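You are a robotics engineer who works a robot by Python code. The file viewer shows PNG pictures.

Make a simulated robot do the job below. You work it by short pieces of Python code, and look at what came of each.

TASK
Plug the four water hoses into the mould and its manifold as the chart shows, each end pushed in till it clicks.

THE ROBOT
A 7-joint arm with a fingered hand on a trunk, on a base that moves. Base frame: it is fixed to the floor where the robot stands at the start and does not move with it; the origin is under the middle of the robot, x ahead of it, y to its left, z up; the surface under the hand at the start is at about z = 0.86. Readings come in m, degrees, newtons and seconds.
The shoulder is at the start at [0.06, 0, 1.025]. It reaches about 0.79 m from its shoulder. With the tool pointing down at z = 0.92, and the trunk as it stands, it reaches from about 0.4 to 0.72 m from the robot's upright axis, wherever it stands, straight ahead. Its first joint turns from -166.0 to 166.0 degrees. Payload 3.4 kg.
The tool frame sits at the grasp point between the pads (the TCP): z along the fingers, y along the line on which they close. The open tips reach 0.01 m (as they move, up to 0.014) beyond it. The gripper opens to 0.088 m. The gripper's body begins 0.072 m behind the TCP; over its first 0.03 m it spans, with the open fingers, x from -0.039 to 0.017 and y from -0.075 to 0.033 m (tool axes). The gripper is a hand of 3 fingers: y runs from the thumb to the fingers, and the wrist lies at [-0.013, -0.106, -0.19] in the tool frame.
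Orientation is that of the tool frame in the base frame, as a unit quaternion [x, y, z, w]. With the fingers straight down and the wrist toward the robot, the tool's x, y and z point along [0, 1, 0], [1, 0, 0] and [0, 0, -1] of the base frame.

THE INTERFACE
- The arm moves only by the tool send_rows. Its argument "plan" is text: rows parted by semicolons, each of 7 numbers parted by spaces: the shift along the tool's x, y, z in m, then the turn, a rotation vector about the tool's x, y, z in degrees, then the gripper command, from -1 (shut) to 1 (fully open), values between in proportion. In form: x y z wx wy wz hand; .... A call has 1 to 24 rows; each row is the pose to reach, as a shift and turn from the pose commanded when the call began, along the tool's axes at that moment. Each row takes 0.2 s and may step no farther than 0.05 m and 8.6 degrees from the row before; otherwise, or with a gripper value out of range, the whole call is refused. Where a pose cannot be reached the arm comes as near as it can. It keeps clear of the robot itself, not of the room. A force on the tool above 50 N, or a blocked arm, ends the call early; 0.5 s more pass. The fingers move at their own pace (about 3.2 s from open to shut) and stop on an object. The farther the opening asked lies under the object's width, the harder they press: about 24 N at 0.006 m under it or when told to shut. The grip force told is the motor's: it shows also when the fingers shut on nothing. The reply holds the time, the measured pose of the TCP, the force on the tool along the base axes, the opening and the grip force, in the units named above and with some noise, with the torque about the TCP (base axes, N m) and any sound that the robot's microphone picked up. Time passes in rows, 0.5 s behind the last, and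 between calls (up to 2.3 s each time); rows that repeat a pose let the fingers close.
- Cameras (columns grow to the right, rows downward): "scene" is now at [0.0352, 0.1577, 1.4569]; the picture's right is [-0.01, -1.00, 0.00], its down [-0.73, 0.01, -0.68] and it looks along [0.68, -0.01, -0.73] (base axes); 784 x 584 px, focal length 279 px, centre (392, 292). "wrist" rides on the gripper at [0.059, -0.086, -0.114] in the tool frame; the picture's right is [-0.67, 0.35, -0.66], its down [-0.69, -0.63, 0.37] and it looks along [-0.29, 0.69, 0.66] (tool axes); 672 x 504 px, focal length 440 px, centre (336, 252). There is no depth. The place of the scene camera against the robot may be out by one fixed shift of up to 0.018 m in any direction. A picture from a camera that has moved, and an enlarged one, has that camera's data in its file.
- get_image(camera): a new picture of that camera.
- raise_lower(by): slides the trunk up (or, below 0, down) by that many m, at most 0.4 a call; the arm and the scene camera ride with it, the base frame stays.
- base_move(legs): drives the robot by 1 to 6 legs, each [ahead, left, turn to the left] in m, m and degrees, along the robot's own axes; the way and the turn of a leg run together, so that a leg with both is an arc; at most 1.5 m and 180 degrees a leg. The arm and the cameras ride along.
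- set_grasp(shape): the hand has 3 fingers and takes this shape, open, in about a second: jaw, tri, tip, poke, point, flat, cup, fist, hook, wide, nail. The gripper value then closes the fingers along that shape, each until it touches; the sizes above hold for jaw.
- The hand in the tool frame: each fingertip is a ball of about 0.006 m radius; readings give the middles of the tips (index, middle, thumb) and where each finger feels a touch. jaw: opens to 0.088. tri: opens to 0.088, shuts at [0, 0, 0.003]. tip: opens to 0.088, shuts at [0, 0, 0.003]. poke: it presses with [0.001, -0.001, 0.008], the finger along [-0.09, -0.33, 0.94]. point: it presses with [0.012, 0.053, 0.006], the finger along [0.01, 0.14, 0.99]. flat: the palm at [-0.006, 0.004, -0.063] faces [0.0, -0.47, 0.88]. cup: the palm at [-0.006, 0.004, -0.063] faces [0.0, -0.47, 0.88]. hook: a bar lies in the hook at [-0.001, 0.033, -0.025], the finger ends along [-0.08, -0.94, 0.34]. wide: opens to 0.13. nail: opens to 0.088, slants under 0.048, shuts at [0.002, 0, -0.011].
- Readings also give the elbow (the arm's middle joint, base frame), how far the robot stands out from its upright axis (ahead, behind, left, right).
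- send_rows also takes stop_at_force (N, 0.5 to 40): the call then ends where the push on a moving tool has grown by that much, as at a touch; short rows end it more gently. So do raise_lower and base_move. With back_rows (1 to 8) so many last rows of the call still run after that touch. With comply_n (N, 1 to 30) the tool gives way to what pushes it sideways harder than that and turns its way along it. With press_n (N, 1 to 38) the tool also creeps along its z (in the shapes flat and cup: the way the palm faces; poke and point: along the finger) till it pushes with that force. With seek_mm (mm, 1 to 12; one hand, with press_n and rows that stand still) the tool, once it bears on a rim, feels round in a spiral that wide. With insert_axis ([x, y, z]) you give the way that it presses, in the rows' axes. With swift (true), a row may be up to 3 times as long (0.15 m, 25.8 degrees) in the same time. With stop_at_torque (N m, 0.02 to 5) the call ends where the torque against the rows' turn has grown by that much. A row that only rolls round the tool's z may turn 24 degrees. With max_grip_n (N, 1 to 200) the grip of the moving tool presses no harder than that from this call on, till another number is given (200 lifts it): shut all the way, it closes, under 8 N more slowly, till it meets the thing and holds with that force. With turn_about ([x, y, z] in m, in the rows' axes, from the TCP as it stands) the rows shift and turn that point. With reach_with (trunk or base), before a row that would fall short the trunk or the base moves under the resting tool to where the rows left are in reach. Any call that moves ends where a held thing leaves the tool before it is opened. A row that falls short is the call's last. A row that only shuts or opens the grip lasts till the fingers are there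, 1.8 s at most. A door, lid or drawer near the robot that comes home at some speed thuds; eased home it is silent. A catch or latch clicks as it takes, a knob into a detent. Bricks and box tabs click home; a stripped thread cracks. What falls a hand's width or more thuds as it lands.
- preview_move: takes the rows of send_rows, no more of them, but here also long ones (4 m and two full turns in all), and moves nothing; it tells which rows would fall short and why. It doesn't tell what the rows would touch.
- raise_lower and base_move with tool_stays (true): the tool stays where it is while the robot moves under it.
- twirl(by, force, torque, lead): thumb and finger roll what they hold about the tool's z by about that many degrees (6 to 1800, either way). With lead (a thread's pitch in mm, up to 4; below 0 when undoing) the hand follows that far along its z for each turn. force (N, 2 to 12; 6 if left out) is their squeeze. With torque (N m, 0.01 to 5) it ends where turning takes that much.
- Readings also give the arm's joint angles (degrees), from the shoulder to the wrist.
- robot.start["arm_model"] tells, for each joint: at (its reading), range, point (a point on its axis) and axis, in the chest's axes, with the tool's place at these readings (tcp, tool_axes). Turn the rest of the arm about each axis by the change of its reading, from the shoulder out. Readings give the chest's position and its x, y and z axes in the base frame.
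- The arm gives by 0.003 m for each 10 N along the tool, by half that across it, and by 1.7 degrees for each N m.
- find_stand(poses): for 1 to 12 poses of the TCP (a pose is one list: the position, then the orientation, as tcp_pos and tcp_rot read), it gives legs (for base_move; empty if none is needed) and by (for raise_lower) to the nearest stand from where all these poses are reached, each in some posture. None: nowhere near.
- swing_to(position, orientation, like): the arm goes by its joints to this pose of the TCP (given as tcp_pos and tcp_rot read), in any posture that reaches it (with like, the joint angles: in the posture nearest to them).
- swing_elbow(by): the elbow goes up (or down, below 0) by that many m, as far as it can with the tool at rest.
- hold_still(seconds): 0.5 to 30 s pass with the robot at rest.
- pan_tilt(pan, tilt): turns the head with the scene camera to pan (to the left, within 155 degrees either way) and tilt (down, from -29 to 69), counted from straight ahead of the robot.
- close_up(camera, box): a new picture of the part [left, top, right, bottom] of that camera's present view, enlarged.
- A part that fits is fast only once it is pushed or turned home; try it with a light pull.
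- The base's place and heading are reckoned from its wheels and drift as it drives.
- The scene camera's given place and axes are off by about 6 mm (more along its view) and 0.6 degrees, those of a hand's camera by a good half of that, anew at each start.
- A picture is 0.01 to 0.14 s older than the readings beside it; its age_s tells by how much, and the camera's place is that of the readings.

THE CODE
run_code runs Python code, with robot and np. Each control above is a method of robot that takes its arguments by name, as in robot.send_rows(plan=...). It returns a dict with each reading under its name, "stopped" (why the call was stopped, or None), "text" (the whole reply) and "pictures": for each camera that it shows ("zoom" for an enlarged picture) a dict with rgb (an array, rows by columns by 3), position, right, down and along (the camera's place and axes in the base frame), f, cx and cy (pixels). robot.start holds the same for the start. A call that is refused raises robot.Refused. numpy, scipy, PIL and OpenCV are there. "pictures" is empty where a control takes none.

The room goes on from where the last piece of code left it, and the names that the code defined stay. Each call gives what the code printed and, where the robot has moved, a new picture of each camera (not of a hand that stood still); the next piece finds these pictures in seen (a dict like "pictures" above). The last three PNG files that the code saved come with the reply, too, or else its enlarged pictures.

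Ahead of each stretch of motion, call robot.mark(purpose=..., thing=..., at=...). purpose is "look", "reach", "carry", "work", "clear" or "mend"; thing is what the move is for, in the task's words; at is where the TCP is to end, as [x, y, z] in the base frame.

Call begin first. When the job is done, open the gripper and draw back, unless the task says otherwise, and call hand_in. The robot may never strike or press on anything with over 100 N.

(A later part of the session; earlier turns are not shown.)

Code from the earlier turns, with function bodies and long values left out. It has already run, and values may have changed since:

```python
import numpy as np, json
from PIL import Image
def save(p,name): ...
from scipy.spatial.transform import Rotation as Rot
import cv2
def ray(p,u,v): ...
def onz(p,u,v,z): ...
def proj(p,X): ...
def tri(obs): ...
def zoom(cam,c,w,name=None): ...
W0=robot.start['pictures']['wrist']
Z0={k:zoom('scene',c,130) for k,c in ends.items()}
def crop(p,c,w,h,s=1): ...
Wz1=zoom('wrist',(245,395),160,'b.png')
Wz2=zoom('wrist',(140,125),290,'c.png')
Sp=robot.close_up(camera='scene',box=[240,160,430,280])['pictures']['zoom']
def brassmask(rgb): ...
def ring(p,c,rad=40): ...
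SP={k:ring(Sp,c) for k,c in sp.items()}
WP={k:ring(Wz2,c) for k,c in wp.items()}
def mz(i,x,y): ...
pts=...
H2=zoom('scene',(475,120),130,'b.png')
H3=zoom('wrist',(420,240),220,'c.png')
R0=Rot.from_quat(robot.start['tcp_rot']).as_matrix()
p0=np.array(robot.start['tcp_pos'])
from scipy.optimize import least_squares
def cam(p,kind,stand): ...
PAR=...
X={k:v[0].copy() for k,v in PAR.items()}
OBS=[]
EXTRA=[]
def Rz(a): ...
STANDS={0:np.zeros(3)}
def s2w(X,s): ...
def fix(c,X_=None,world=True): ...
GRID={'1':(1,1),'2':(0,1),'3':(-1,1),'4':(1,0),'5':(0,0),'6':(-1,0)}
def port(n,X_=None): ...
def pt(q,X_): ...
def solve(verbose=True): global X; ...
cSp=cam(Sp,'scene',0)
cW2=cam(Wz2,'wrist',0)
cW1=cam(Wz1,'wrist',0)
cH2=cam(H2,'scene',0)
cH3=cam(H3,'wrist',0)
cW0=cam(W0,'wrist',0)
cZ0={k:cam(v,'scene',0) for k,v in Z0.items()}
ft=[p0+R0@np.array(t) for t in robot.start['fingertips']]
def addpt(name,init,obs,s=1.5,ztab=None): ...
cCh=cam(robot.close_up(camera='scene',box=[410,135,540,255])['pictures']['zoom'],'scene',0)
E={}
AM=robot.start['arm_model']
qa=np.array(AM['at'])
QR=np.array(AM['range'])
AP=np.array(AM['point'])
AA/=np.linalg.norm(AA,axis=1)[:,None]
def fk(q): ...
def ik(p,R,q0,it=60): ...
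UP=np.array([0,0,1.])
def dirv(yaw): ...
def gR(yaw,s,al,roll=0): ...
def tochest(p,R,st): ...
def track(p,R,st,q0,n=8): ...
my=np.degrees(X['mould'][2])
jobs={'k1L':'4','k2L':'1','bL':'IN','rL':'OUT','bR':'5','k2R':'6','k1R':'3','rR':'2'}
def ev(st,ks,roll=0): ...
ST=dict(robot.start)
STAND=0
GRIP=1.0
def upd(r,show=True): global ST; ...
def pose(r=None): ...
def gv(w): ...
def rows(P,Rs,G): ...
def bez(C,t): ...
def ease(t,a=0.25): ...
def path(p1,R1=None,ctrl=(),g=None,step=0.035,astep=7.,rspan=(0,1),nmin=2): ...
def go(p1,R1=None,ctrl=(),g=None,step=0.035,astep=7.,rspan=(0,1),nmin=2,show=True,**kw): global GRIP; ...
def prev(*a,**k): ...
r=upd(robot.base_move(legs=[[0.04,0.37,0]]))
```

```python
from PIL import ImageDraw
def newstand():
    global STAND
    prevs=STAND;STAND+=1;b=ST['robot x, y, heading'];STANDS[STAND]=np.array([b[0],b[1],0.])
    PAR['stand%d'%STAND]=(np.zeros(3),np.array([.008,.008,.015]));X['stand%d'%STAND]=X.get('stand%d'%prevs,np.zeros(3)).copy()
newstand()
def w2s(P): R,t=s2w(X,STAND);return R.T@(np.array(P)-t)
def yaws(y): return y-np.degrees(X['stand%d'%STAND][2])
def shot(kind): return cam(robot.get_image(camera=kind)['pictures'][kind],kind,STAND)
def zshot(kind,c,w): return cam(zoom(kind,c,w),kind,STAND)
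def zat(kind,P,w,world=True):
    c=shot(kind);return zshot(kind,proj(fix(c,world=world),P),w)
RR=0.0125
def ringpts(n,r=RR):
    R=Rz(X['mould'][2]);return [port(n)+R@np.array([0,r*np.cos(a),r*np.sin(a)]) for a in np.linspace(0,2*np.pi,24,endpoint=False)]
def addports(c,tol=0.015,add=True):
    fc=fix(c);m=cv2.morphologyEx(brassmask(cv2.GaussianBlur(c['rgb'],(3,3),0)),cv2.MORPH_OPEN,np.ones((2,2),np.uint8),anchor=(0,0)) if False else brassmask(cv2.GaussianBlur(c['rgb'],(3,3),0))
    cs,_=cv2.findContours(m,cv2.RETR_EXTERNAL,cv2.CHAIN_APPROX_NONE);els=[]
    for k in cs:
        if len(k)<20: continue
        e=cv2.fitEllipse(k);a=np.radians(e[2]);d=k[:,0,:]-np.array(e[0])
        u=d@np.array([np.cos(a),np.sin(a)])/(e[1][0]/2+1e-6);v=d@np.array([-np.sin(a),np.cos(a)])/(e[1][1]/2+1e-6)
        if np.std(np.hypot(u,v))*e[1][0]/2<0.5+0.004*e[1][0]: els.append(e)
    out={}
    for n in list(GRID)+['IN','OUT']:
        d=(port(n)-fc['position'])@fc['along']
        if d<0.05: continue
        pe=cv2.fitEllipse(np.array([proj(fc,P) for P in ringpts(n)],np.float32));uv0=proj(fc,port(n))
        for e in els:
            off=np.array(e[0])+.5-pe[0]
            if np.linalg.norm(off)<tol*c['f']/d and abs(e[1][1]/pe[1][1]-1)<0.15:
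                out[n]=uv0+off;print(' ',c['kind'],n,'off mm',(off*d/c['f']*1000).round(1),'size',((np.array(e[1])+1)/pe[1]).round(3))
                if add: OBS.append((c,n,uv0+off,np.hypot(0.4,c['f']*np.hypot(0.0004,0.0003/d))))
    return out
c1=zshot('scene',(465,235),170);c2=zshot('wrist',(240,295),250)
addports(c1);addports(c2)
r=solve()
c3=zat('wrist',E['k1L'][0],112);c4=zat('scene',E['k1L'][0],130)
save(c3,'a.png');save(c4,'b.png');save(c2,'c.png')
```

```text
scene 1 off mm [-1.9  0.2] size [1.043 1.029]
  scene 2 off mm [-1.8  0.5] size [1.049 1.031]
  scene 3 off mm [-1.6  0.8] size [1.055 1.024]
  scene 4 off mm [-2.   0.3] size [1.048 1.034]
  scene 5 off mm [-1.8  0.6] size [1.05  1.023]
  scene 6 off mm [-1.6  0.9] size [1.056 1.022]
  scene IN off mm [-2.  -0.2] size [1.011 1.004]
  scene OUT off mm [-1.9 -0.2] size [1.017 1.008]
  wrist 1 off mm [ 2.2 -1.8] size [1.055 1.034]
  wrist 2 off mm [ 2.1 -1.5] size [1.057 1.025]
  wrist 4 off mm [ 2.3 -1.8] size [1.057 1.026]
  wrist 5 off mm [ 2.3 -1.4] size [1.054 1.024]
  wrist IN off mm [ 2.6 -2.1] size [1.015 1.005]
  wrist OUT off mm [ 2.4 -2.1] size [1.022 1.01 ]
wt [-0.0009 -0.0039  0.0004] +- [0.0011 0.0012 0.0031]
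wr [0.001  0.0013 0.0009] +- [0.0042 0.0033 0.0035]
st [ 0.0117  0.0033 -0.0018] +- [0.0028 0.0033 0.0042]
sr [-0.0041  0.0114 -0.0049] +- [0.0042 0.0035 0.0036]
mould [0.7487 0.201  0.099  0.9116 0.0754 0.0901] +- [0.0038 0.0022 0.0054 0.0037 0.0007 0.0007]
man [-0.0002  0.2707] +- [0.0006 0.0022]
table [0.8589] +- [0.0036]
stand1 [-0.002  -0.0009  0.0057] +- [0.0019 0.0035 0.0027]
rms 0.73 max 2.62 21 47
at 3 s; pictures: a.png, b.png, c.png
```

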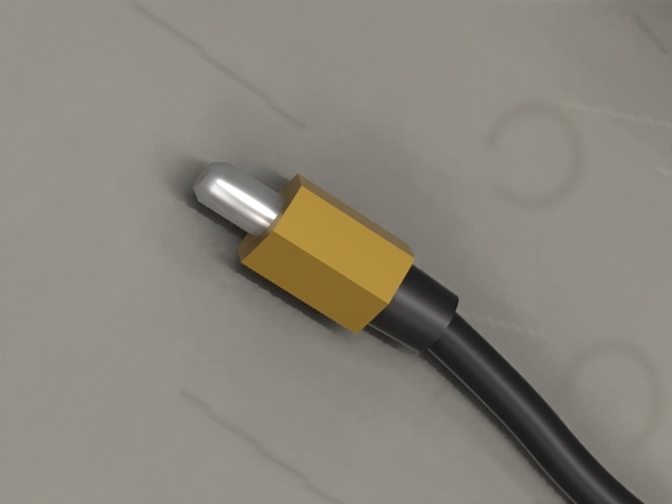

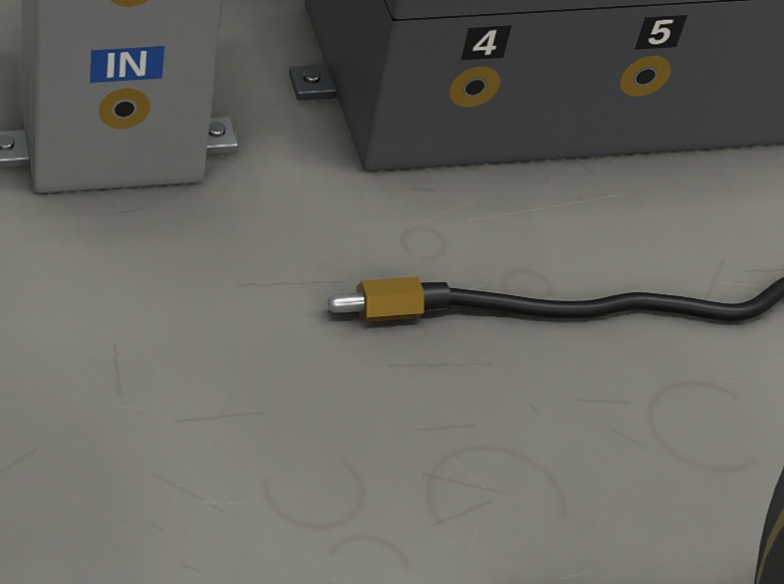

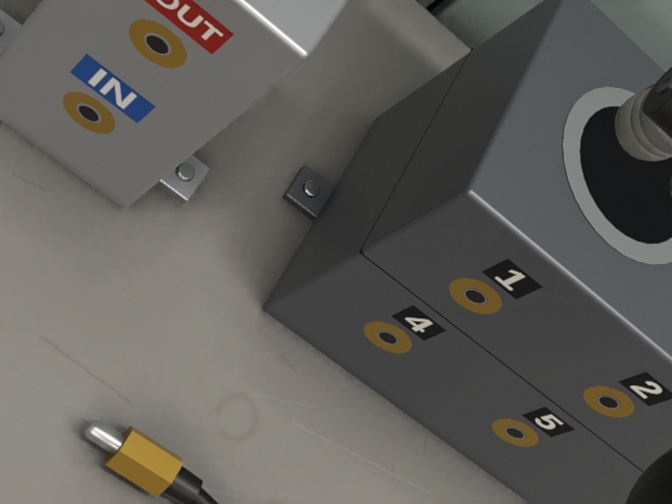

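```python
RR=0.0128
PAR['hex']=(np.array([.03,.011]),np.array([.003,.002]));X['hex']=PAR['hex'][0].copy()
def hexpt(name,end,k):
    # end +1 front(nipple) / -1 back ; k: vertex angle index, 0 = plug's left, 1,2 top, 3 = right
    def f(X_):
        e=X_[name];L,s=X_['hex'];a=np.radians(60*k)
        return np.array([e[0],e[1],X_['table'][0]+s*0.866])+Rz(e[2])@np.array([end*L/2,s*np.cos(a),s*np.sin(a)])
    return f
def addplug(name,c,yaw): PAR[name]=(np.array([c[0],c[1],np.radians(yaw)]),np.array([.1,.1,1]));X[name]=PAR[name][0].copy()
def big(c,ctr,w,h,s,name):
    crop(c,ctr,w,h,s).save(name);x0=int(ctr[0]-w/2);y0=int(ctr[1]-h/2)
    return lambda u,v:np.array([x0+u/s,y0+v/s])
f3=big(c3,(328,255),300,240,3,'a.png');f4=big(c4,(392,298),150,100,6,'b.png');f5=big(cZ0['k1L'],(396,290),150,100,6,'c.png')
```

```text
at 3 s; pictures: a.png, b.png, c.png
```

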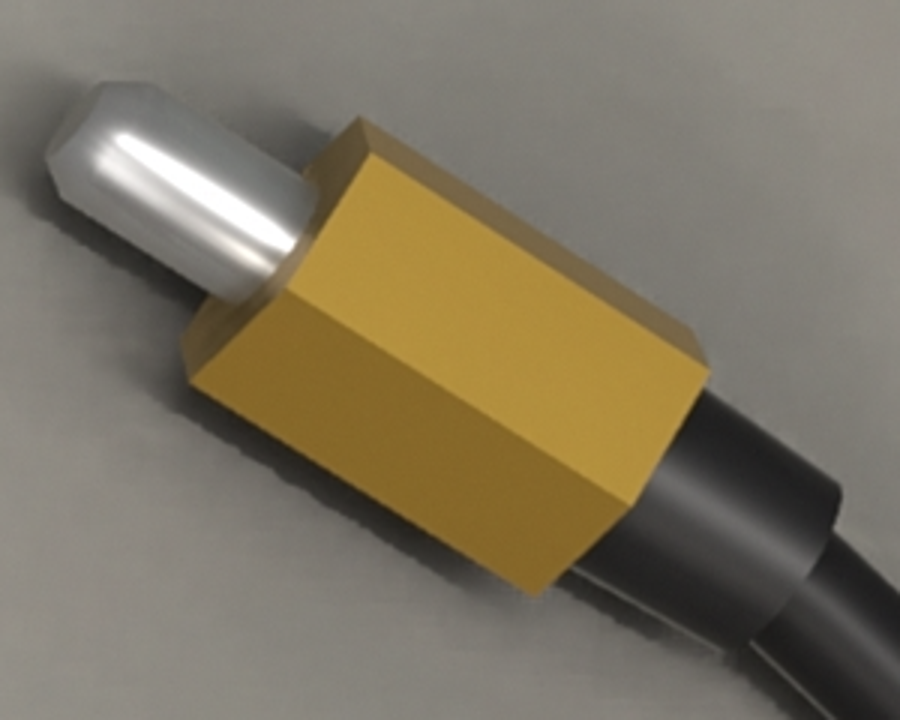

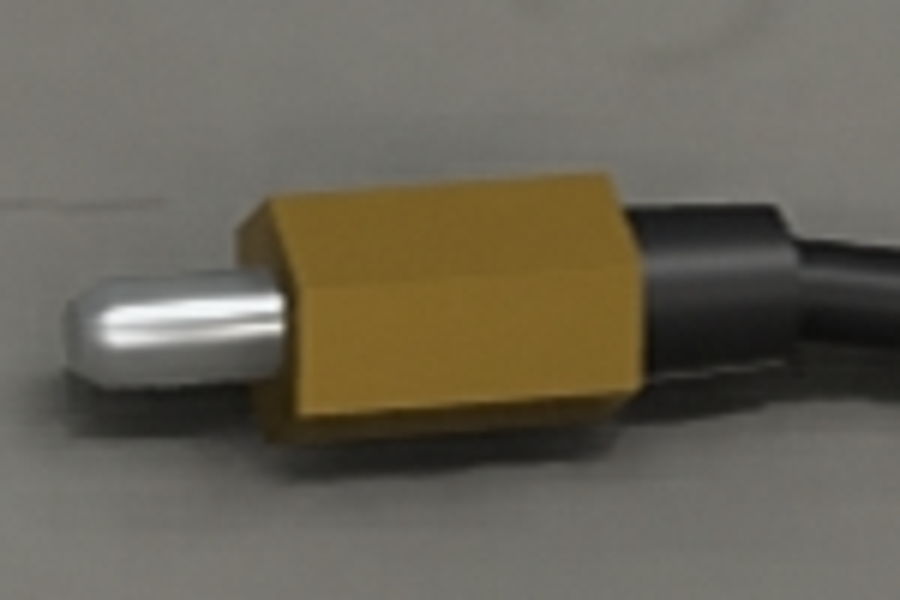

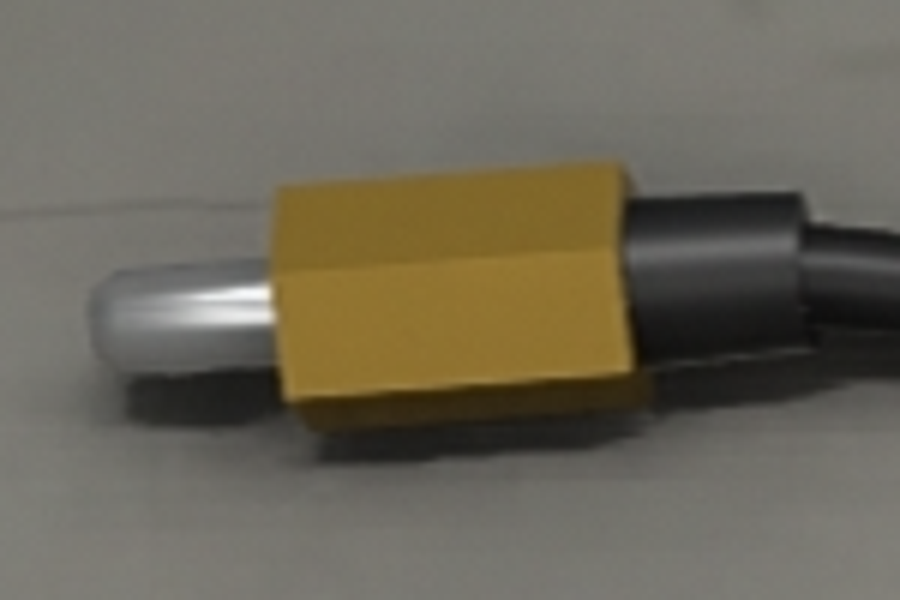

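```python
addplug('k1L',*E['k1L'])
def addcorners(name,c,f,d,s):
    for (e,k),uv in d.items(): OBS.append((c,hexpt(name,e,k),f(*uv),s))
addcorners('k1L',c3,f3,{(1,0):(189,382),(1,1):(286,289),(1,2):(372,153),(1,3):(360,115),(-1,0):(535,598),(-1,1):(631,506),(-1,2):(711,371),(-1,3):(692,327)},3)
addcorners('k1L',c4,f4,{(1,0):(298,416),(1,1):(298,290),(1,2):(270,199),(-1,0):(640,387),(-1,1):(642,262),(-1,2):(610,171)},2)
addcorners('k1L',cZ0['k1L'],f5,{(1,0):(286,401),(1,1):(272,276),(1,2):(275,187),(-1,0):(632,372),(-1,1):(619,249),(-1,2):(618,160)},2)
r=solve()
AL=28
def plug(name): e=X[name];return w2s([e[0],e[1],X['table'][0]+X['hex'][1]*.866]),yaws(np.degrees(e[2]))
c,yw=plug('k1L');print(c,yw)
Rg=gR(yw,1,AL)
hov=c+UP*0.05
p,R=pose()
prev(hov,Rg,ctrl=[hov+UP*0.2+np.array([-0.03,0,0])],g=gv(0.036))
print(track(hov,Rg,(0.037,0.375,0.4,1.025),np.array(ST['joint angles']))[:2])
```

```text
wt [-0.0009 -0.0038  0.0006] +- [0.0011 0.0012 0.0031]
wr [0.0009 0.0009 0.0007] +- [0.0042 0.0033 0.0035]
st [ 0.0121  0.0024 -0.0006] +- [0.0028 0.0033 0.0041]
sr [-0.0044  0.0112 -0.005 ] +- [0.0042 0.0035 0.0036]
mould [0.747  0.2005 0.0989 0.9134 0.0751 0.0897] +- [0.0037 0.0022 0.0054 0.0035 0.0007 0.0007]
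man [-0.0001  0.2695] +- [0.0006 0.0021]
table [0.8579] +- [0.0037]
stand1 [-0.0021 -0.0021  0.0052] +- [0.0019 0.0032 0.0024]
hex [0.028  0.0105] +- [0.0004 0.0002]
k1L [0.6326 0.3413 1.6767] +- [0.0036 0.0027 0.0126]
rms 0.64 max 2.37 21 67
[0.6345 0.3403 0.867 ] 95.77348896686932
17 rows: every row is in reach
fingertips at the last pose, as now bent (base frame): [[0.683, 0.35, 0.916], [0.685, 0.338, 0.909], [0.585, 0.335, 0.915]]
(array([ 15.3474,  36.7433,  -4.3857,  85.1888,  59.3811,  46.1116, -52.8765]), np.float64(8.95324302555193e-05))
at 3 s; pictures: scene, wrist
```

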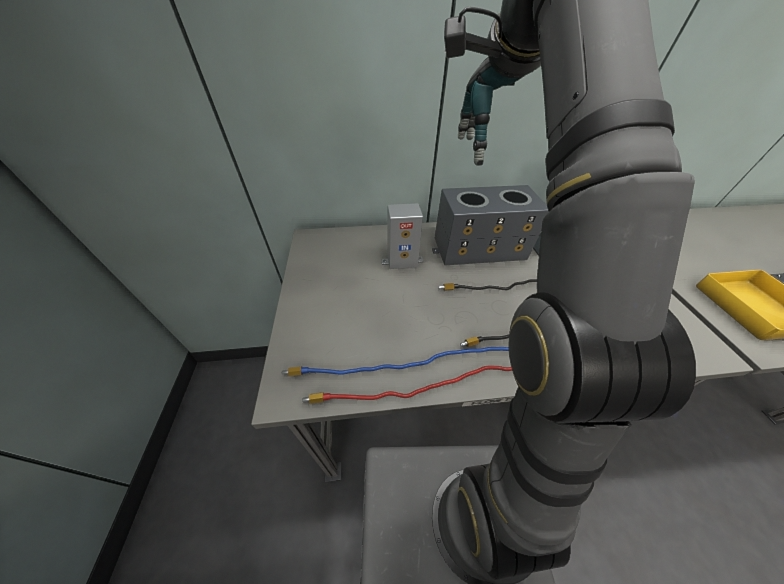

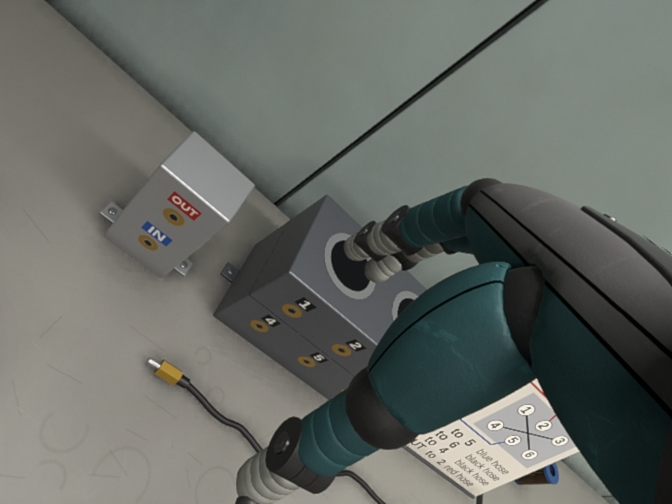

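```python
hov=c+UP*0.04
robot.mark(purpose='reach',thing='left end of the far black hose',at=list(map(float,c)))
r=go(hov,Rg,ctrl=[hov+UP*0.2+np.array([-0.03,0,0])],g=gv(0.036),step=0.04)
print(hov,Rot.from_matrix(Rg).as_quat(),r['pictures'].keys())
cA=shot('wrist');addports(cA)
cB=zat('wrist',c,200,False);save(cB,'a.png')
cC=zat('scene',c,130,False);save(cC,'b.png')
```

```text
time: 6.2
tcp_pos: [0.6364, 0.3408, 0.9066]
tcp_rot: [0.652, 0.719, 0.161, -0.179]
force: [-0.3, 0.0, 0.2]
wrist_torque: [-0.02, 0.0, -0.02]
gripper_width: 0.0358
grip_force: 0.0
fingertips: [[0.0037, 0.0236, 0.0033], [-0.009, 0.0242, 0.0037], [0.0002, -0.0245, 0.0026]]
joint angles: [19.0, 37.6, 1.1, 85.5, 56.5, 43.4, -52.4]
joints allow a turn about the tool's z of: [110.0, -70.0]
robot x, y, heading: [0.0366, 0.3762, 0.4]
chest position: [0.038, 0.3749, 1.0245]
--
[0.6345 0.3403 0.907 ] [ 0.6507  0.7198  0.1622 -0.1795] dict_keys([])
  wrist 1 off mm [-4.   2.4] size [1.02  0.981]
  wrist IN off mm [-0.9  2. ] size [1.006 1.004]
at 6 s; pictures: scene, wrist, a.png, b.png
```

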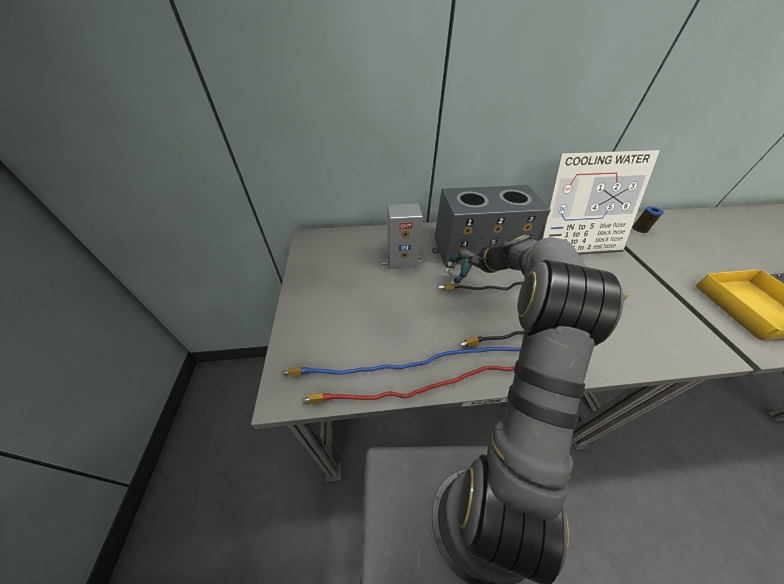

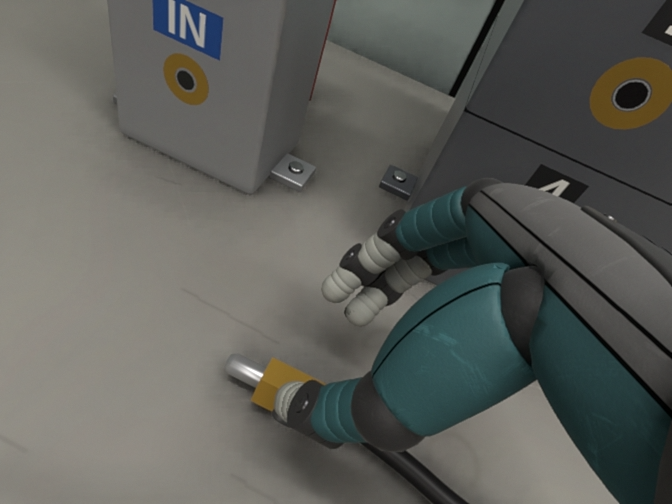

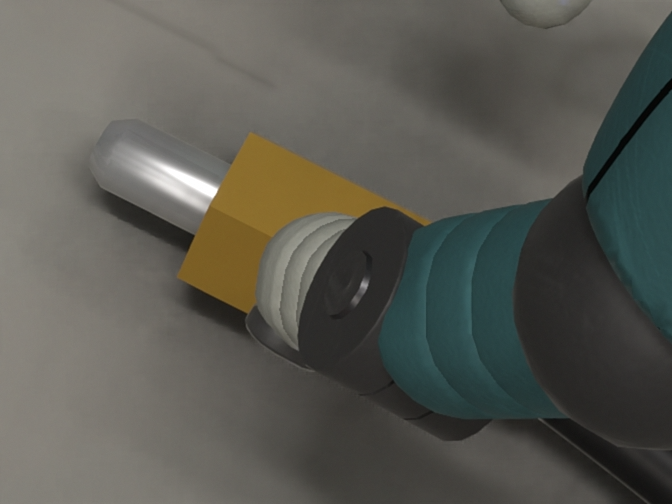

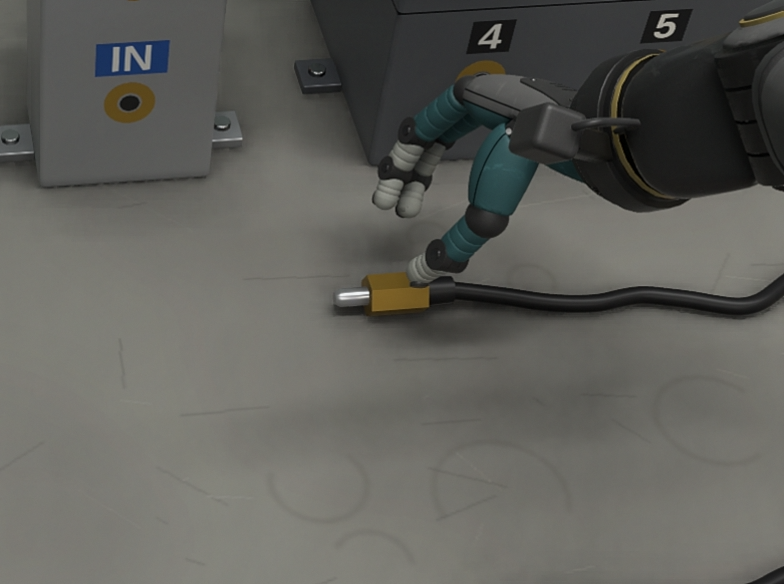

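```python
idf=lambda u,v:np.array([u,v],float)
addcorners('k1L',cB,idf,{(1,0):(176.5,277),(1,1):(210,205),(1,2):(251,131)},3)
for i in range(4):
    rr=robot.get_image(camera='wrist');q=rr['pictures']['wrist'];print(q['position'],q['right'],q['along'],list(rr.keys()))
p,R=pose();print(R.T@(q['position']-p),R.T@q['right'],R.T@q['down'],R.T@q['along'])
print(R0.T@(W0['position']-p0),R0.T@W0['right'],R0.T@W0['down'],R0.T@W0['along'])
ft=[p+R@np.array(t) for t in ST['fingertips']]
def inst(P,s): return lambda X_:(lambda Rt:Rt[0]@P+Rt[1])(s2w(X_,s))
cD=zshot('wrist',(350,300),112);save(cD,'a.png')
addports(cC)
r=solve()
for P in ft: print(proj(fix(cD,world=False),P),proj(fix(cC,world=False),P))
fC=big(cC,(410,240),150,150,6,'b.png')
print(plug('k1L'))
```

```text
[0.5515 0.3307 1.0325] [ 0.435  -0.8606  0.2649] [ 0.683   0.1235 -0.7199] ['stopped', 'text', 'taken', 'pictures']
[0.5515 0.3307 1.0325] [ 0.435  -0.8606  0.2649] [ 0.683   0.1235 -0.7199] ['stopped', 'text', 'taken', 'pictures']
[0.5515 0.3307 1.0325] [ 0.435  -0.8606  0.2649] [ 0.683   0.1235 -0.7199] ['stopped', 'text', 'taken', 'pictures']
[0.5515 0.3307 1.0325] [ 0.435  -0.8606  0.2649] [ 0.683   0.1235 -0.7199] ['stopped', 'text', 'taken', 'pictures']
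[ 0.0572 -0.0857 -0.112 ] [-0.6708  0.3481 -0.6549] [-0.6843 -0.6312  0.3653] [-0.2863  0.6932  0.6615]
[ 0.0591 -0.0841 -0.1113] [-0.6715  0.348  -0.6542] [-0.6841 -0.6306  0.3667] [-0.2849  0.6937  0.6616]
  scene IN off mm [-0.6  1.1] size [1.031 1.026]
wt [-0.0011 -0.0037 -0.0041] +- [0.001  0.0009 0.0019]
wr [ 0.002  -0.0011 -0.0012] +- [0.0024 0.002  0.0033]
st [ 0.0116  0.006  -0.0068] +- [0.0026 0.0023 0.0016]
sr [-0.0033  0.0089 -0.0069] +- [0.0031 0.0031 0.0033]
mould [0.7454 0.2038 0.1017 0.9125 0.0756 0.0903] +- [0.0018 0.0009 0.0049 0.0013 0.0003 0.0002]
man [-0.0001  0.2714] +- [0.0006 0.0005]
table [0.8568] +- [0.0014]
stand1 [-0.0027  0.0007  0.005 ] +- [0.0018 0.0018 0.0023]
hex [0.0283 0.0106] +- [0.0003 0.0002]
k1L [0.6297 0.3453 1.6778] +- [0.002  0.0007 0.0116]
rms 0.66 max 2.25 21 73
[247.1871 176.0425] [386.9375 195.2971]
[374.3294 298.1389] [406.8209 202.5086]
[-20.7419 843.5071] [418.6879 266.6887]
(array([0.6323, 0.3417, 0.866 ]), np.float64(95.84609845586922))
at 6 s; pictures: a.png, b.png
```

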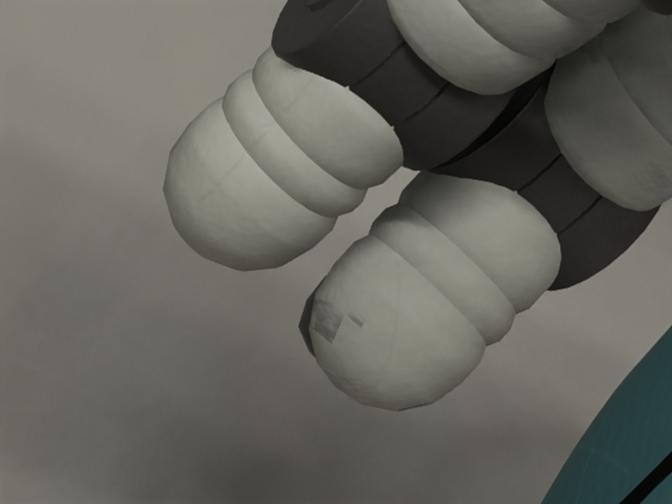

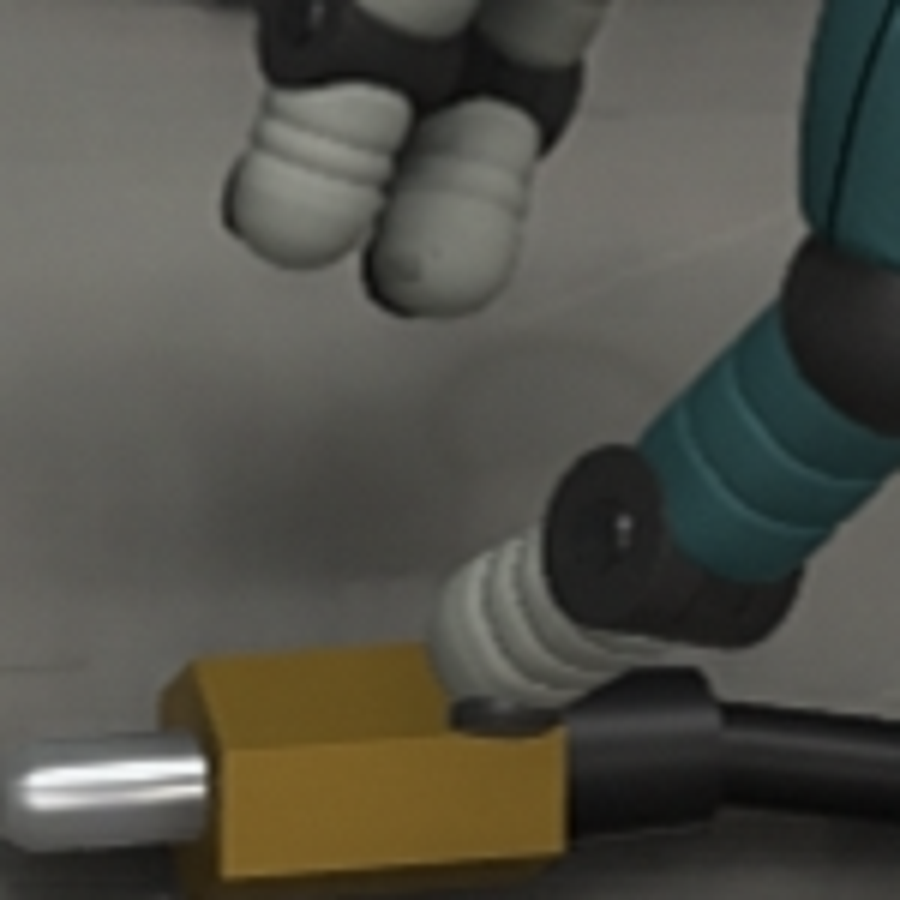

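```python
OFF=np.array([0.059,-0.086,-0.114])
MC=Rot.from_matrix(np.stack([[-0.6712,0.348,-0.6545],[-0.6842,-0.6309,0.366],[-0.2856,0.6935,0.6615]],1)).as_matrix()
def cpose(c):
    M=Rot.from_matrix(np.stack([c['right'],c['down'],c['along']],1)).as_matrix();R=M@MC.T
    return c['position']-R@OFF,R
rpose=lambda:(np.array(ST['tcp_pos'],float),Rot.from_quat(ST['tcp_rot']).as_matrix())
_pc={}
def pose():
    if _pc.get('t')!=ST['time']: _pc.update(t=ST['time'],v=cpose(shot('wrist')))
    return _pc['v'][0].copy(),_pc['v'][1].copy()
OBS[:]=[o for o in OBS if o[0] is not cH2 and o[0] is not cH3]
pp,RR0=cpose(cW0);ft=[pp+RR0@np.array(t) for t in robot.start['fingertips']]
for P,uv in zip(ft,[(310,386),(364,387),(416,534)]): OBS.append((cH2,P,np.array(uv),4))
for P,uv in zip(ft,[(138,275),(205,343)]): OBS.append((cH3,P,np.array(uv),7))
p,R=pose();ft=[p+R@np.array(t) for t in ST['fingertips']]
for P,uv in zip(ft,[(252,185),(397,322)]): OBS.append((cD,inst(P,1),np.array(uv),9))
for P,uv in zip(ft,[(303,200),(442,245),(497,640)]): OBS.append((cC,inst(P,1),fC(*uv),1.5))
addcorners('k1L',cC,fC,{(1,0):(222,879),(1,1):(222,752),(1,2):(192,661),(-1,0):(566,851)},2)
r=solve();print(r[-18:].round(1))
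print(plug('k1L'),p,ST['tcp_pos'])
```

```text
wt [-0.0017 -0.0035 -0.0039] +- [0.0006 0.0006 0.0014]
wr [ 0.0018 -0.0009 -0.0007] +- [0.0021 0.0017 0.003 ]
st [ 0.0106  0.0092 -0.0051] +- [0.0023 0.002  0.0012]
sr [ 0.0003  0.0099 -0.0068] +- [0.0026 0.0026 0.003 ]
mould [0.745  0.2039 0.1018 0.9125 0.0754 0.0902] +- [0.0012 0.0006 0.0046 0.0011 0.0003 0.0002]
man [-0.0001  0.2711] +- [0.0006 0.0005]
table [0.8565] +- [0.0011]
stand1 [-0.0026 -0.      0.0053] +- [0.0016 0.0017 0.0023]
hex [0.0283 0.0106] +- [0.0003 0.0002]
k1L [0.6295 0.3451 1.6787] +- [0.0016 0.0006 0.0111]
rms 0.75 max 2.21 69 82
[-1.5 -0.3  1.9 -0.1 -0.3 -0.3  1.6 -1.6 -0.  -0.5  0.1 -0.5 -0.  -0.7 -0.1 -0.3  0.3  0.3]
(array([0.6319, 0.342 , 0.8657]), np.float64(95.88215935274141)) [0.6367 0.3401 0.9039] [0.6364, 0.3408, 0.9066]
at 6 s; pictures: none, as the robot has not moved
```

```python
c,yw=plug('k1L');Rg=gR(yw,1,AL)
tg=c-0.0015*dirv(yw);tg[2]=X['table'][0]+0.0135
r=go(tg,Rg,ctrl=[tg+UP*0.015],step=0.012,stop_at_force=3)
print(tg,pose()[0])
if r['stopped'] is None or pose()[0][2]<tg[2]+0.002:
    r=upd(robot.send_rows(plan='0 0 0 0 0 0 -1'));GRIP=-1
    print(pose()[0])
cB=zat('wrist',c,200,False);save(cB,'a.png')
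cC=zat('scene',c,130,False);big(cC,(392,292),200,150,4,'b.png')
```

```text
time: 8.5
tcp_pos: [0.6323, 0.342, 0.8751]
tcp_rot: [0.651, 0.719, 0.165, -0.179]
force: [0.4, 0.0, 2.5]
wrist_torque: [-0.02, -0.05, 0.0]
gripper_width: 0.0359
grip_force: 0.0
fingertips: [[0.0037, 0.0236, 0.0033], [-0.009, 0.0233, 0.0035], [0.0002, -0.0245, 0.0026]]
touch: [-, [-0.0127, 0.0215, 0.0098], -]
joint angles: [21.1, 40.6, 3.5, 87.6, 60.1, 40.4, -58.6]
joints allow a turn about the tool's z of: [110.0, -70.0]
robot x, y, heading: [0.0366, 0.3762, 0.4]
chest position: [0.0378, 0.3749, 1.0245]
stopped in row 4: the force on the tool changed by as much as was asked; the commanded pose now lies on the row's line, as far along as the tool got
--
[0.6321 0.3406 0.87  ] [0.6324 0.3414 0.8737]
at 9 s; pictures: scene, wrist, a.png, b.png
```

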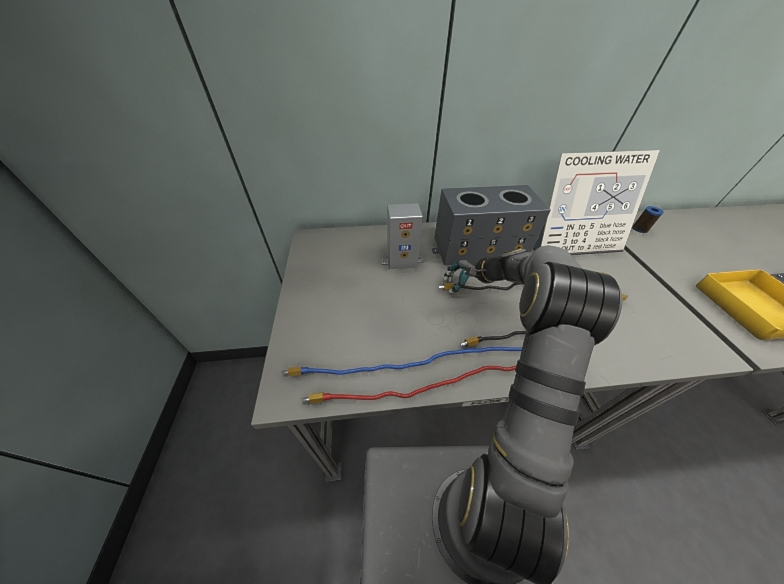

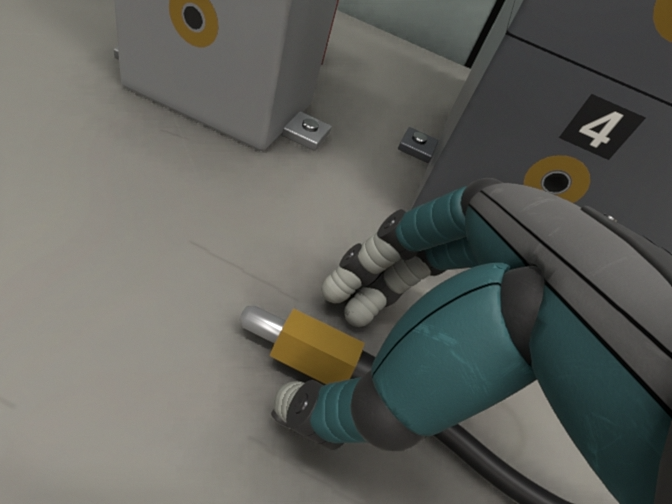

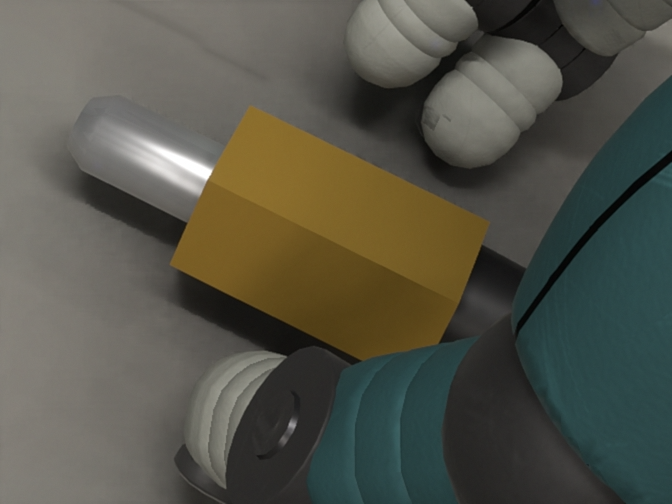

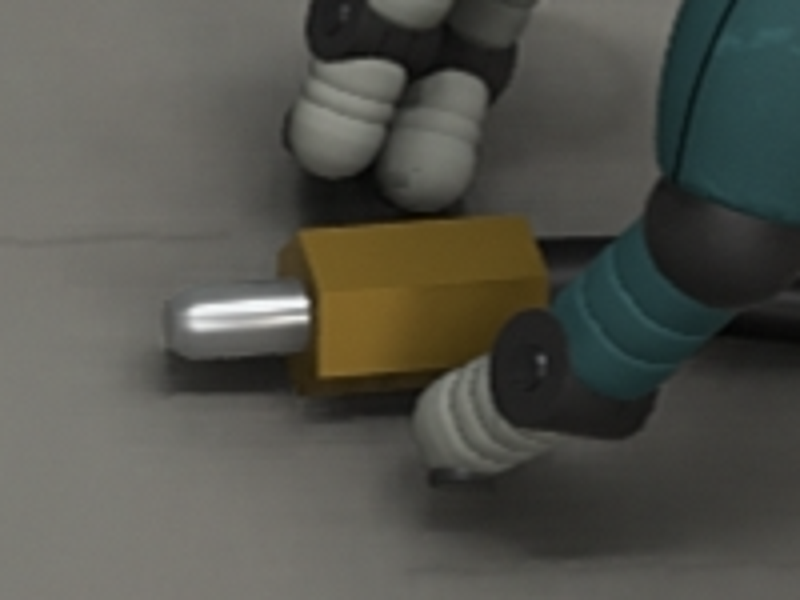

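```python
addcorners('k1L',cB,idf,{(1,0):(170,264),(1,1):(208,181),(1,2):(252,105),(-1,2):(490,222),(-1,1):(458,302)},3)
EXTRA.append(lambda X_:(X_['table'][0]-0.8591)/0.0004)
addports(zat('wrist',port('IN'),200))
r=solve();print(plug('k1L'))
robot.mark(purpose='reach',thing='left end of the far black hose',at=list(map(float,pose()[0])))
r=upd(robot.send_rows(plan='0 0 0 0 0 0 -1'));GRIP=-1
print(pose()[0])
cB=zat('wrist',c,200,False);save(cB,'a.png')
cC=zat('scene',c,130,False);big(cC,(392,292),200,150,4,'b.png')
```

```text
wt [-0.0022 -0.0037 -0.0057] +- [0.0005 0.0005 0.0011]
wr [0.0007 0.0005 0.0009] +- [0.0016 0.0014 0.0029]
st [ 0.0093  0.01   -0.0059] +- [0.0021 0.0019 0.0011]
sr [ 0.0018  0.0112 -0.0053] +- [0.0025 0.0024 0.0028]
mould [0.7442 0.2038 0.1007 0.9139 0.0753 0.0901] +- [0.0011 0.0005 0.0043 0.0007 0.0003 0.0002]
man [-0.0001  0.2707] +- [0.0006 0.0004]
table [0.8589] +- [0.0004]
stand1 [-0.002  -0.0015  0.0068] +- [0.0015 0.0017 0.0023]
hex [0.028  0.0106] +- [0.0002 0.0001]
k1L [0.6285 0.3453 1.6809] +- [0.0015 0.0006 0.0086]
rms 0.82 max 2.22 69 87
(array([0.6303, 0.3428, 0.8681]), np.float64(95.91626301430637))
time: 10.4
tcp_pos: [0.632, 0.3424, 0.8753]
tcp_rot: [0.651, 0.719, 0.165, -0.18]
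force: [0.5, 0.5, 3.4]
mean force: [0.55, 0.0, 2.9]
wrist_torque: [-0.03, -0.03, -0.03]
gripper_width: 0.0139
grip_force: 13.2
fingertips: [[0.0052, 0.0104, 0.0031], [-0.009, 0.0127, 0.0033], [0.0014, -0.0139, 0.0025]]
touch: [[0.0039, 0.008, 0.0051], [-0.0095, 0.0089, 0.0037], [0.0001, -0.0104, 0.0036]]
joint angles: [21.0, 40.6, 3.4, 87.5, 59.9, 40.5, -58.4]
joints allow a turn about the tool's z of: [110.0, -70.0]
robot x, y, heading: [0.0366, 0.3762, 0.4]
chest position: [0.0377, 0.375, 1.0245]
--
[0.632  0.3416 0.8739]
at 10 s; pictures: scene, wrist, a.png, b.png
```

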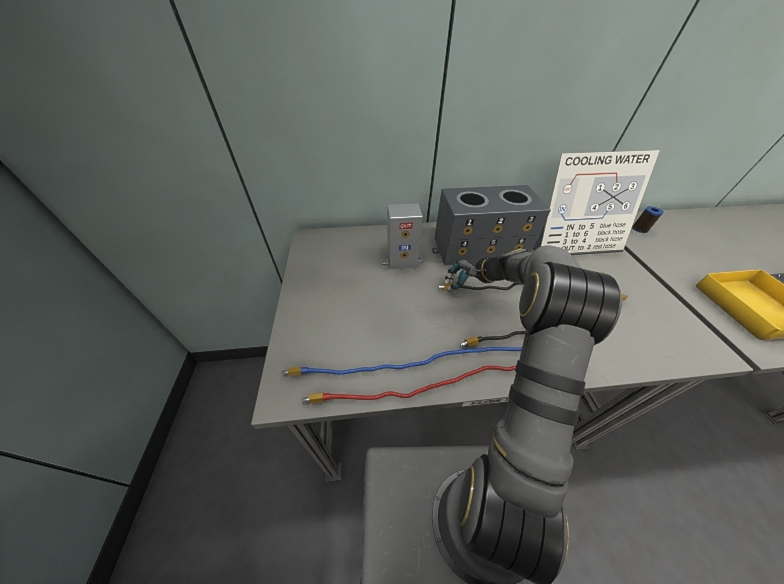

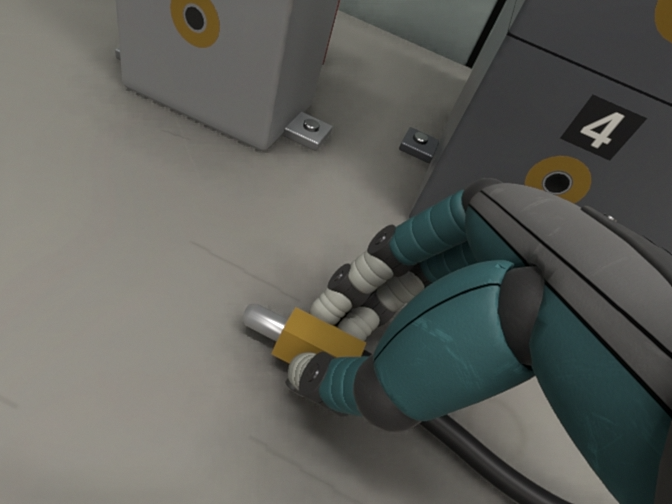

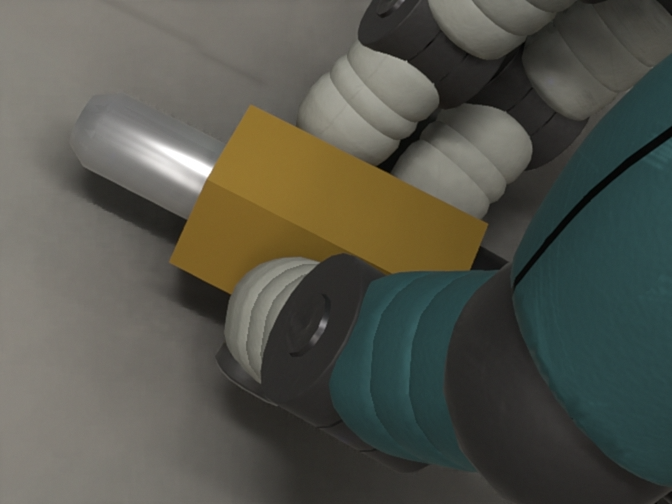

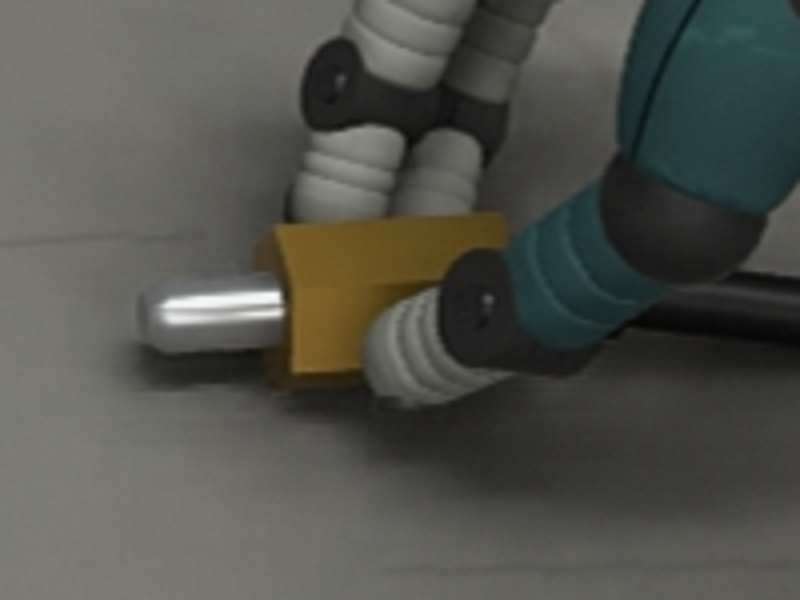

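```python
from scipy.ndimage import map_coordinates,gaussian_filter
HL,HS,NR,NL=0.028,0.0105,0.0045,0.016
def projN(c,P):
    d=np.asarray(P)-c['position'];z=d@c['along']
    return np.stack([c['cx']+c['f']*(d@c['right'])/z,c['cy']+c['f']*(d@c['down'])/z],-1)
def V(e,k,r=None): a=np.radians(60*k);r=HS if r is None else r;return np.array([e*HL/2,r*np.cos(a),r*np.sin(a)])
def edges(o):
    # o: camera in plug frame
    vis=[(o-V(0,k+.5,HS*.866))@V(0,k+.5)>0 for k in range(6)];ev_={1:o[0]>HL/2,-1:o[0]<-HL/2};out=[]
    for k in range(6):
        if vis[k] or vis[k-1]: out.append((V(-1,k),V(1,k),'h'))
        for e in (1,-1):
            if vis[k] or ev_[e]: out.append((V(e,k),V(e,k+1),'h'))
    rad=np.hypot(o[1],o[2]);a0=np.arctan2(o[2],o[1]);da=np.arccos(NR/rad)
    x0=HL/2+0.001+max(0,-(o[0]-HL/2)/rad)*0.0095
    if x0<HL/2+NL-0.005:
        for a in (a0+da,a0-da):
            w=np.array([0,NR*np.cos(a),NR*np.sin(a)]);out.append((w+[x0,0,0],w+[HL/2+NL-0.0035,0,0],'n'))
    return out
def draw(fc,pc,Rp,name=None,s=1,extra=()):
    im=Image.fromarray(fc['rgb']);im=im.resize((im.width*s,im.height*s),Image.BICUBIC);d=ImageDraw.Draw(im)
    for a,b,t in edges(Rp.T@(fc['position']-pc)):
        d.line([tuple(u*s) for u in projN(fc,[pc+Rp@a,pc+Rp@b])],fill=(0,255,0))
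    A=np.linspace(0,2*np.pi,25)
    for x,r_ in ((HL/2+NL,0.003),(HL/2+NL-.003,NR)):
        d.line([tuple(u*s) for u in projN(fc,[pc+Rp@np.array([x,r_*np.cos(a),r_*np.sin(a)]) for a in A])],fill=(255,0,0))
    for Q in extra: d.line([tuple(u*s) for u in projN(fc,Q)],fill=(0,200,255))
    if name: im.save(name)
    return im
def fitplug(cams,pc,Rp,sp=(.003,.003,.003),sr=(15,6,6),rng=(.002,.001,.0006,.0004),prior=None):
    pc0,Rp0=(pc,Rp) if prior is None else prior
    v=np.r_[Rp0.T@(pc-pc0),Rot.from_matrix(Rp0.T@Rp).as_rotvec()];sig=np.r_[sp,np.radians(sr)]
    un=lambda v:(pc0+Rp0@v[:3],Rp0@Rot.from_rotvec(v[3:]).as_matrix())
    for fc in cams:
        if 'sm' not in fc:
            fc['sm']=[gaussian_filter(fc['rgb'][...,i].astype(float),1.0) for i in range(3)];fc['bm']=brassmask(cv2.GaussianBlur(fc['rgb'],(3,3),0))
    for rg in rng:
        pc,Rp=un(v);D=[]
        for fc in cams:
            sc=fc['f']/((pc-fc['position'])@fc['along']);n=max(3,int(rg*sc));ts=np.arange(-n-1,n+1.5,0.5);Q=[];U=[];N=[];W=[]
            for a,b,t in edges(Rp.T@(fc['position']-pc)):
                m=max(3,int(np.linalg.norm(a-b)/0.001));q=a+np.linspace(.1,.9,m)[:,None]*(b-a);u=projN(fc,pc+q@Rp.T)
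                e=u[-1]-u[0]
                if np.linalg.norm(e)<4: continue
                e/=np.linalg.norm(e);nn=np.array([-e[1],e[0]])
                for qi,ui in zip(q,u):
                    if not(5<ui[0]<fc['bm'].shape[1]-5 and 5<ui[1]<fc['bm'].shape[0]-5): continue
                    S=ui+ts[:,None]*nn-.5;col=np.stack([map_coordinates(ch,[S[:,1],S[:,0]],order=1,mode='nearest') for ch in fc['sm']],1)
                    g=np.linalg.norm(col[2:]-col[:-2],axis=1);i=g.argmax()
                    if g[i]<2.0 or i==0 or i==len(g)-1: continue
                    t0=ts[i+1]+0.5*0.5*(g[i-1]-g[i+1])/(g[i-1]-2*g[i]+g[i+1]-1e-9);uu=ui+t0*nn
                    if t=='h':
                        S2=uu+np.array([-2.5,2.5])[:,None]*nn-.5
                        if map_coordinates(fc['bm'],[S2[:,1],S2[:,0]],order=0).max()==0: continue
                    Q.append(qi);U.append(uu);N.append(nn)
            if Q: D.append((fc,np.array(Q),np.array(U),np.array(N),max(0.7,0.00012*sc)))
        def res(v):
            pc,Rp=un(v);r=[]
            for fc,Q,U,N,s in D:
                e=((projN(fc,pc+Q@Rp.T)-U)*N).sum(1)/s;k=max(1,rg/0.0005)
                r.append(0.5*np.sign(e)*k*np.sqrt(np.log1p((e/k)**2)))
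            return np.concatenate(r+[v/sig])
        s=least_squares(res,v,x_scale=sig);v=s.x
    return (*un(v),int((np.abs(s.fun[:-6])<0.35).sum()),len(s.fun)-6)
def angs(Rp): n=Rp[:,0];return np.degrees([np.arctan2(n[1],n[0]),np.arcsin(n[2]),np.arctan2(Rp[2,1],Rp[2,2])]).round(2)
c,yw=plug('k1L');fB=fix(cB,world=False)
pc,Rp,ni,nt=fitplug([fB],c,Rz(np.radians(yw)),sp=(.003,.003,.0005));print(pc,angs(Rp),ni,nt)
draw(fB,pc,Rp,'a.png')
p,R=pose();HP,HR=R.T@(pc-p),R.T@Rp;print('in hand',HP,HR[:,0])
def target(n,gap,roll,s):
    # tool pose with the nipple tip 'gap' in front of the face, plug axis on the port axis
    yw=yaws(np.degrees(X['mould'][2]));d=dirv(yw);R=gR(yw,s,AL,roll)
    a=R@HR[:,0];w=np.cross(a,d);R=Rot.from_rotvec(w/max(np.linalg.norm(w),1e-9)*np.arccos(np.clip(a@d,-1,1))).as_matrix()@R
    return w2s(port(n))-d*(gap+NL+HL/2)-R@HP,R,d
tp,tR,d=target('4',0.015,10,1);print(tp)
prev(tp,tR,ctrl=[p+UP*0.06,tp-d*0.04+UP*0.01],rspan=(0.08,1))
```

```text
[0.6306 0.3433 0.8687] [95.84  1.14 -1.43] 78 99
in hand [-0.0009 -0.0012  0.0055] [ 0.8905 -0.0027  0.455 ]
[0.6902 0.2837 0.9189]
19 rows: every row is in reach
fingertips at the last pose, as now bent (base frame): [[0.696, 0.272, 0.916], [0.683, 0.27, 0.91], [0.689, 0.297, 0.92]]
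at 10 s; pictures: scene, wrist, a.png
```

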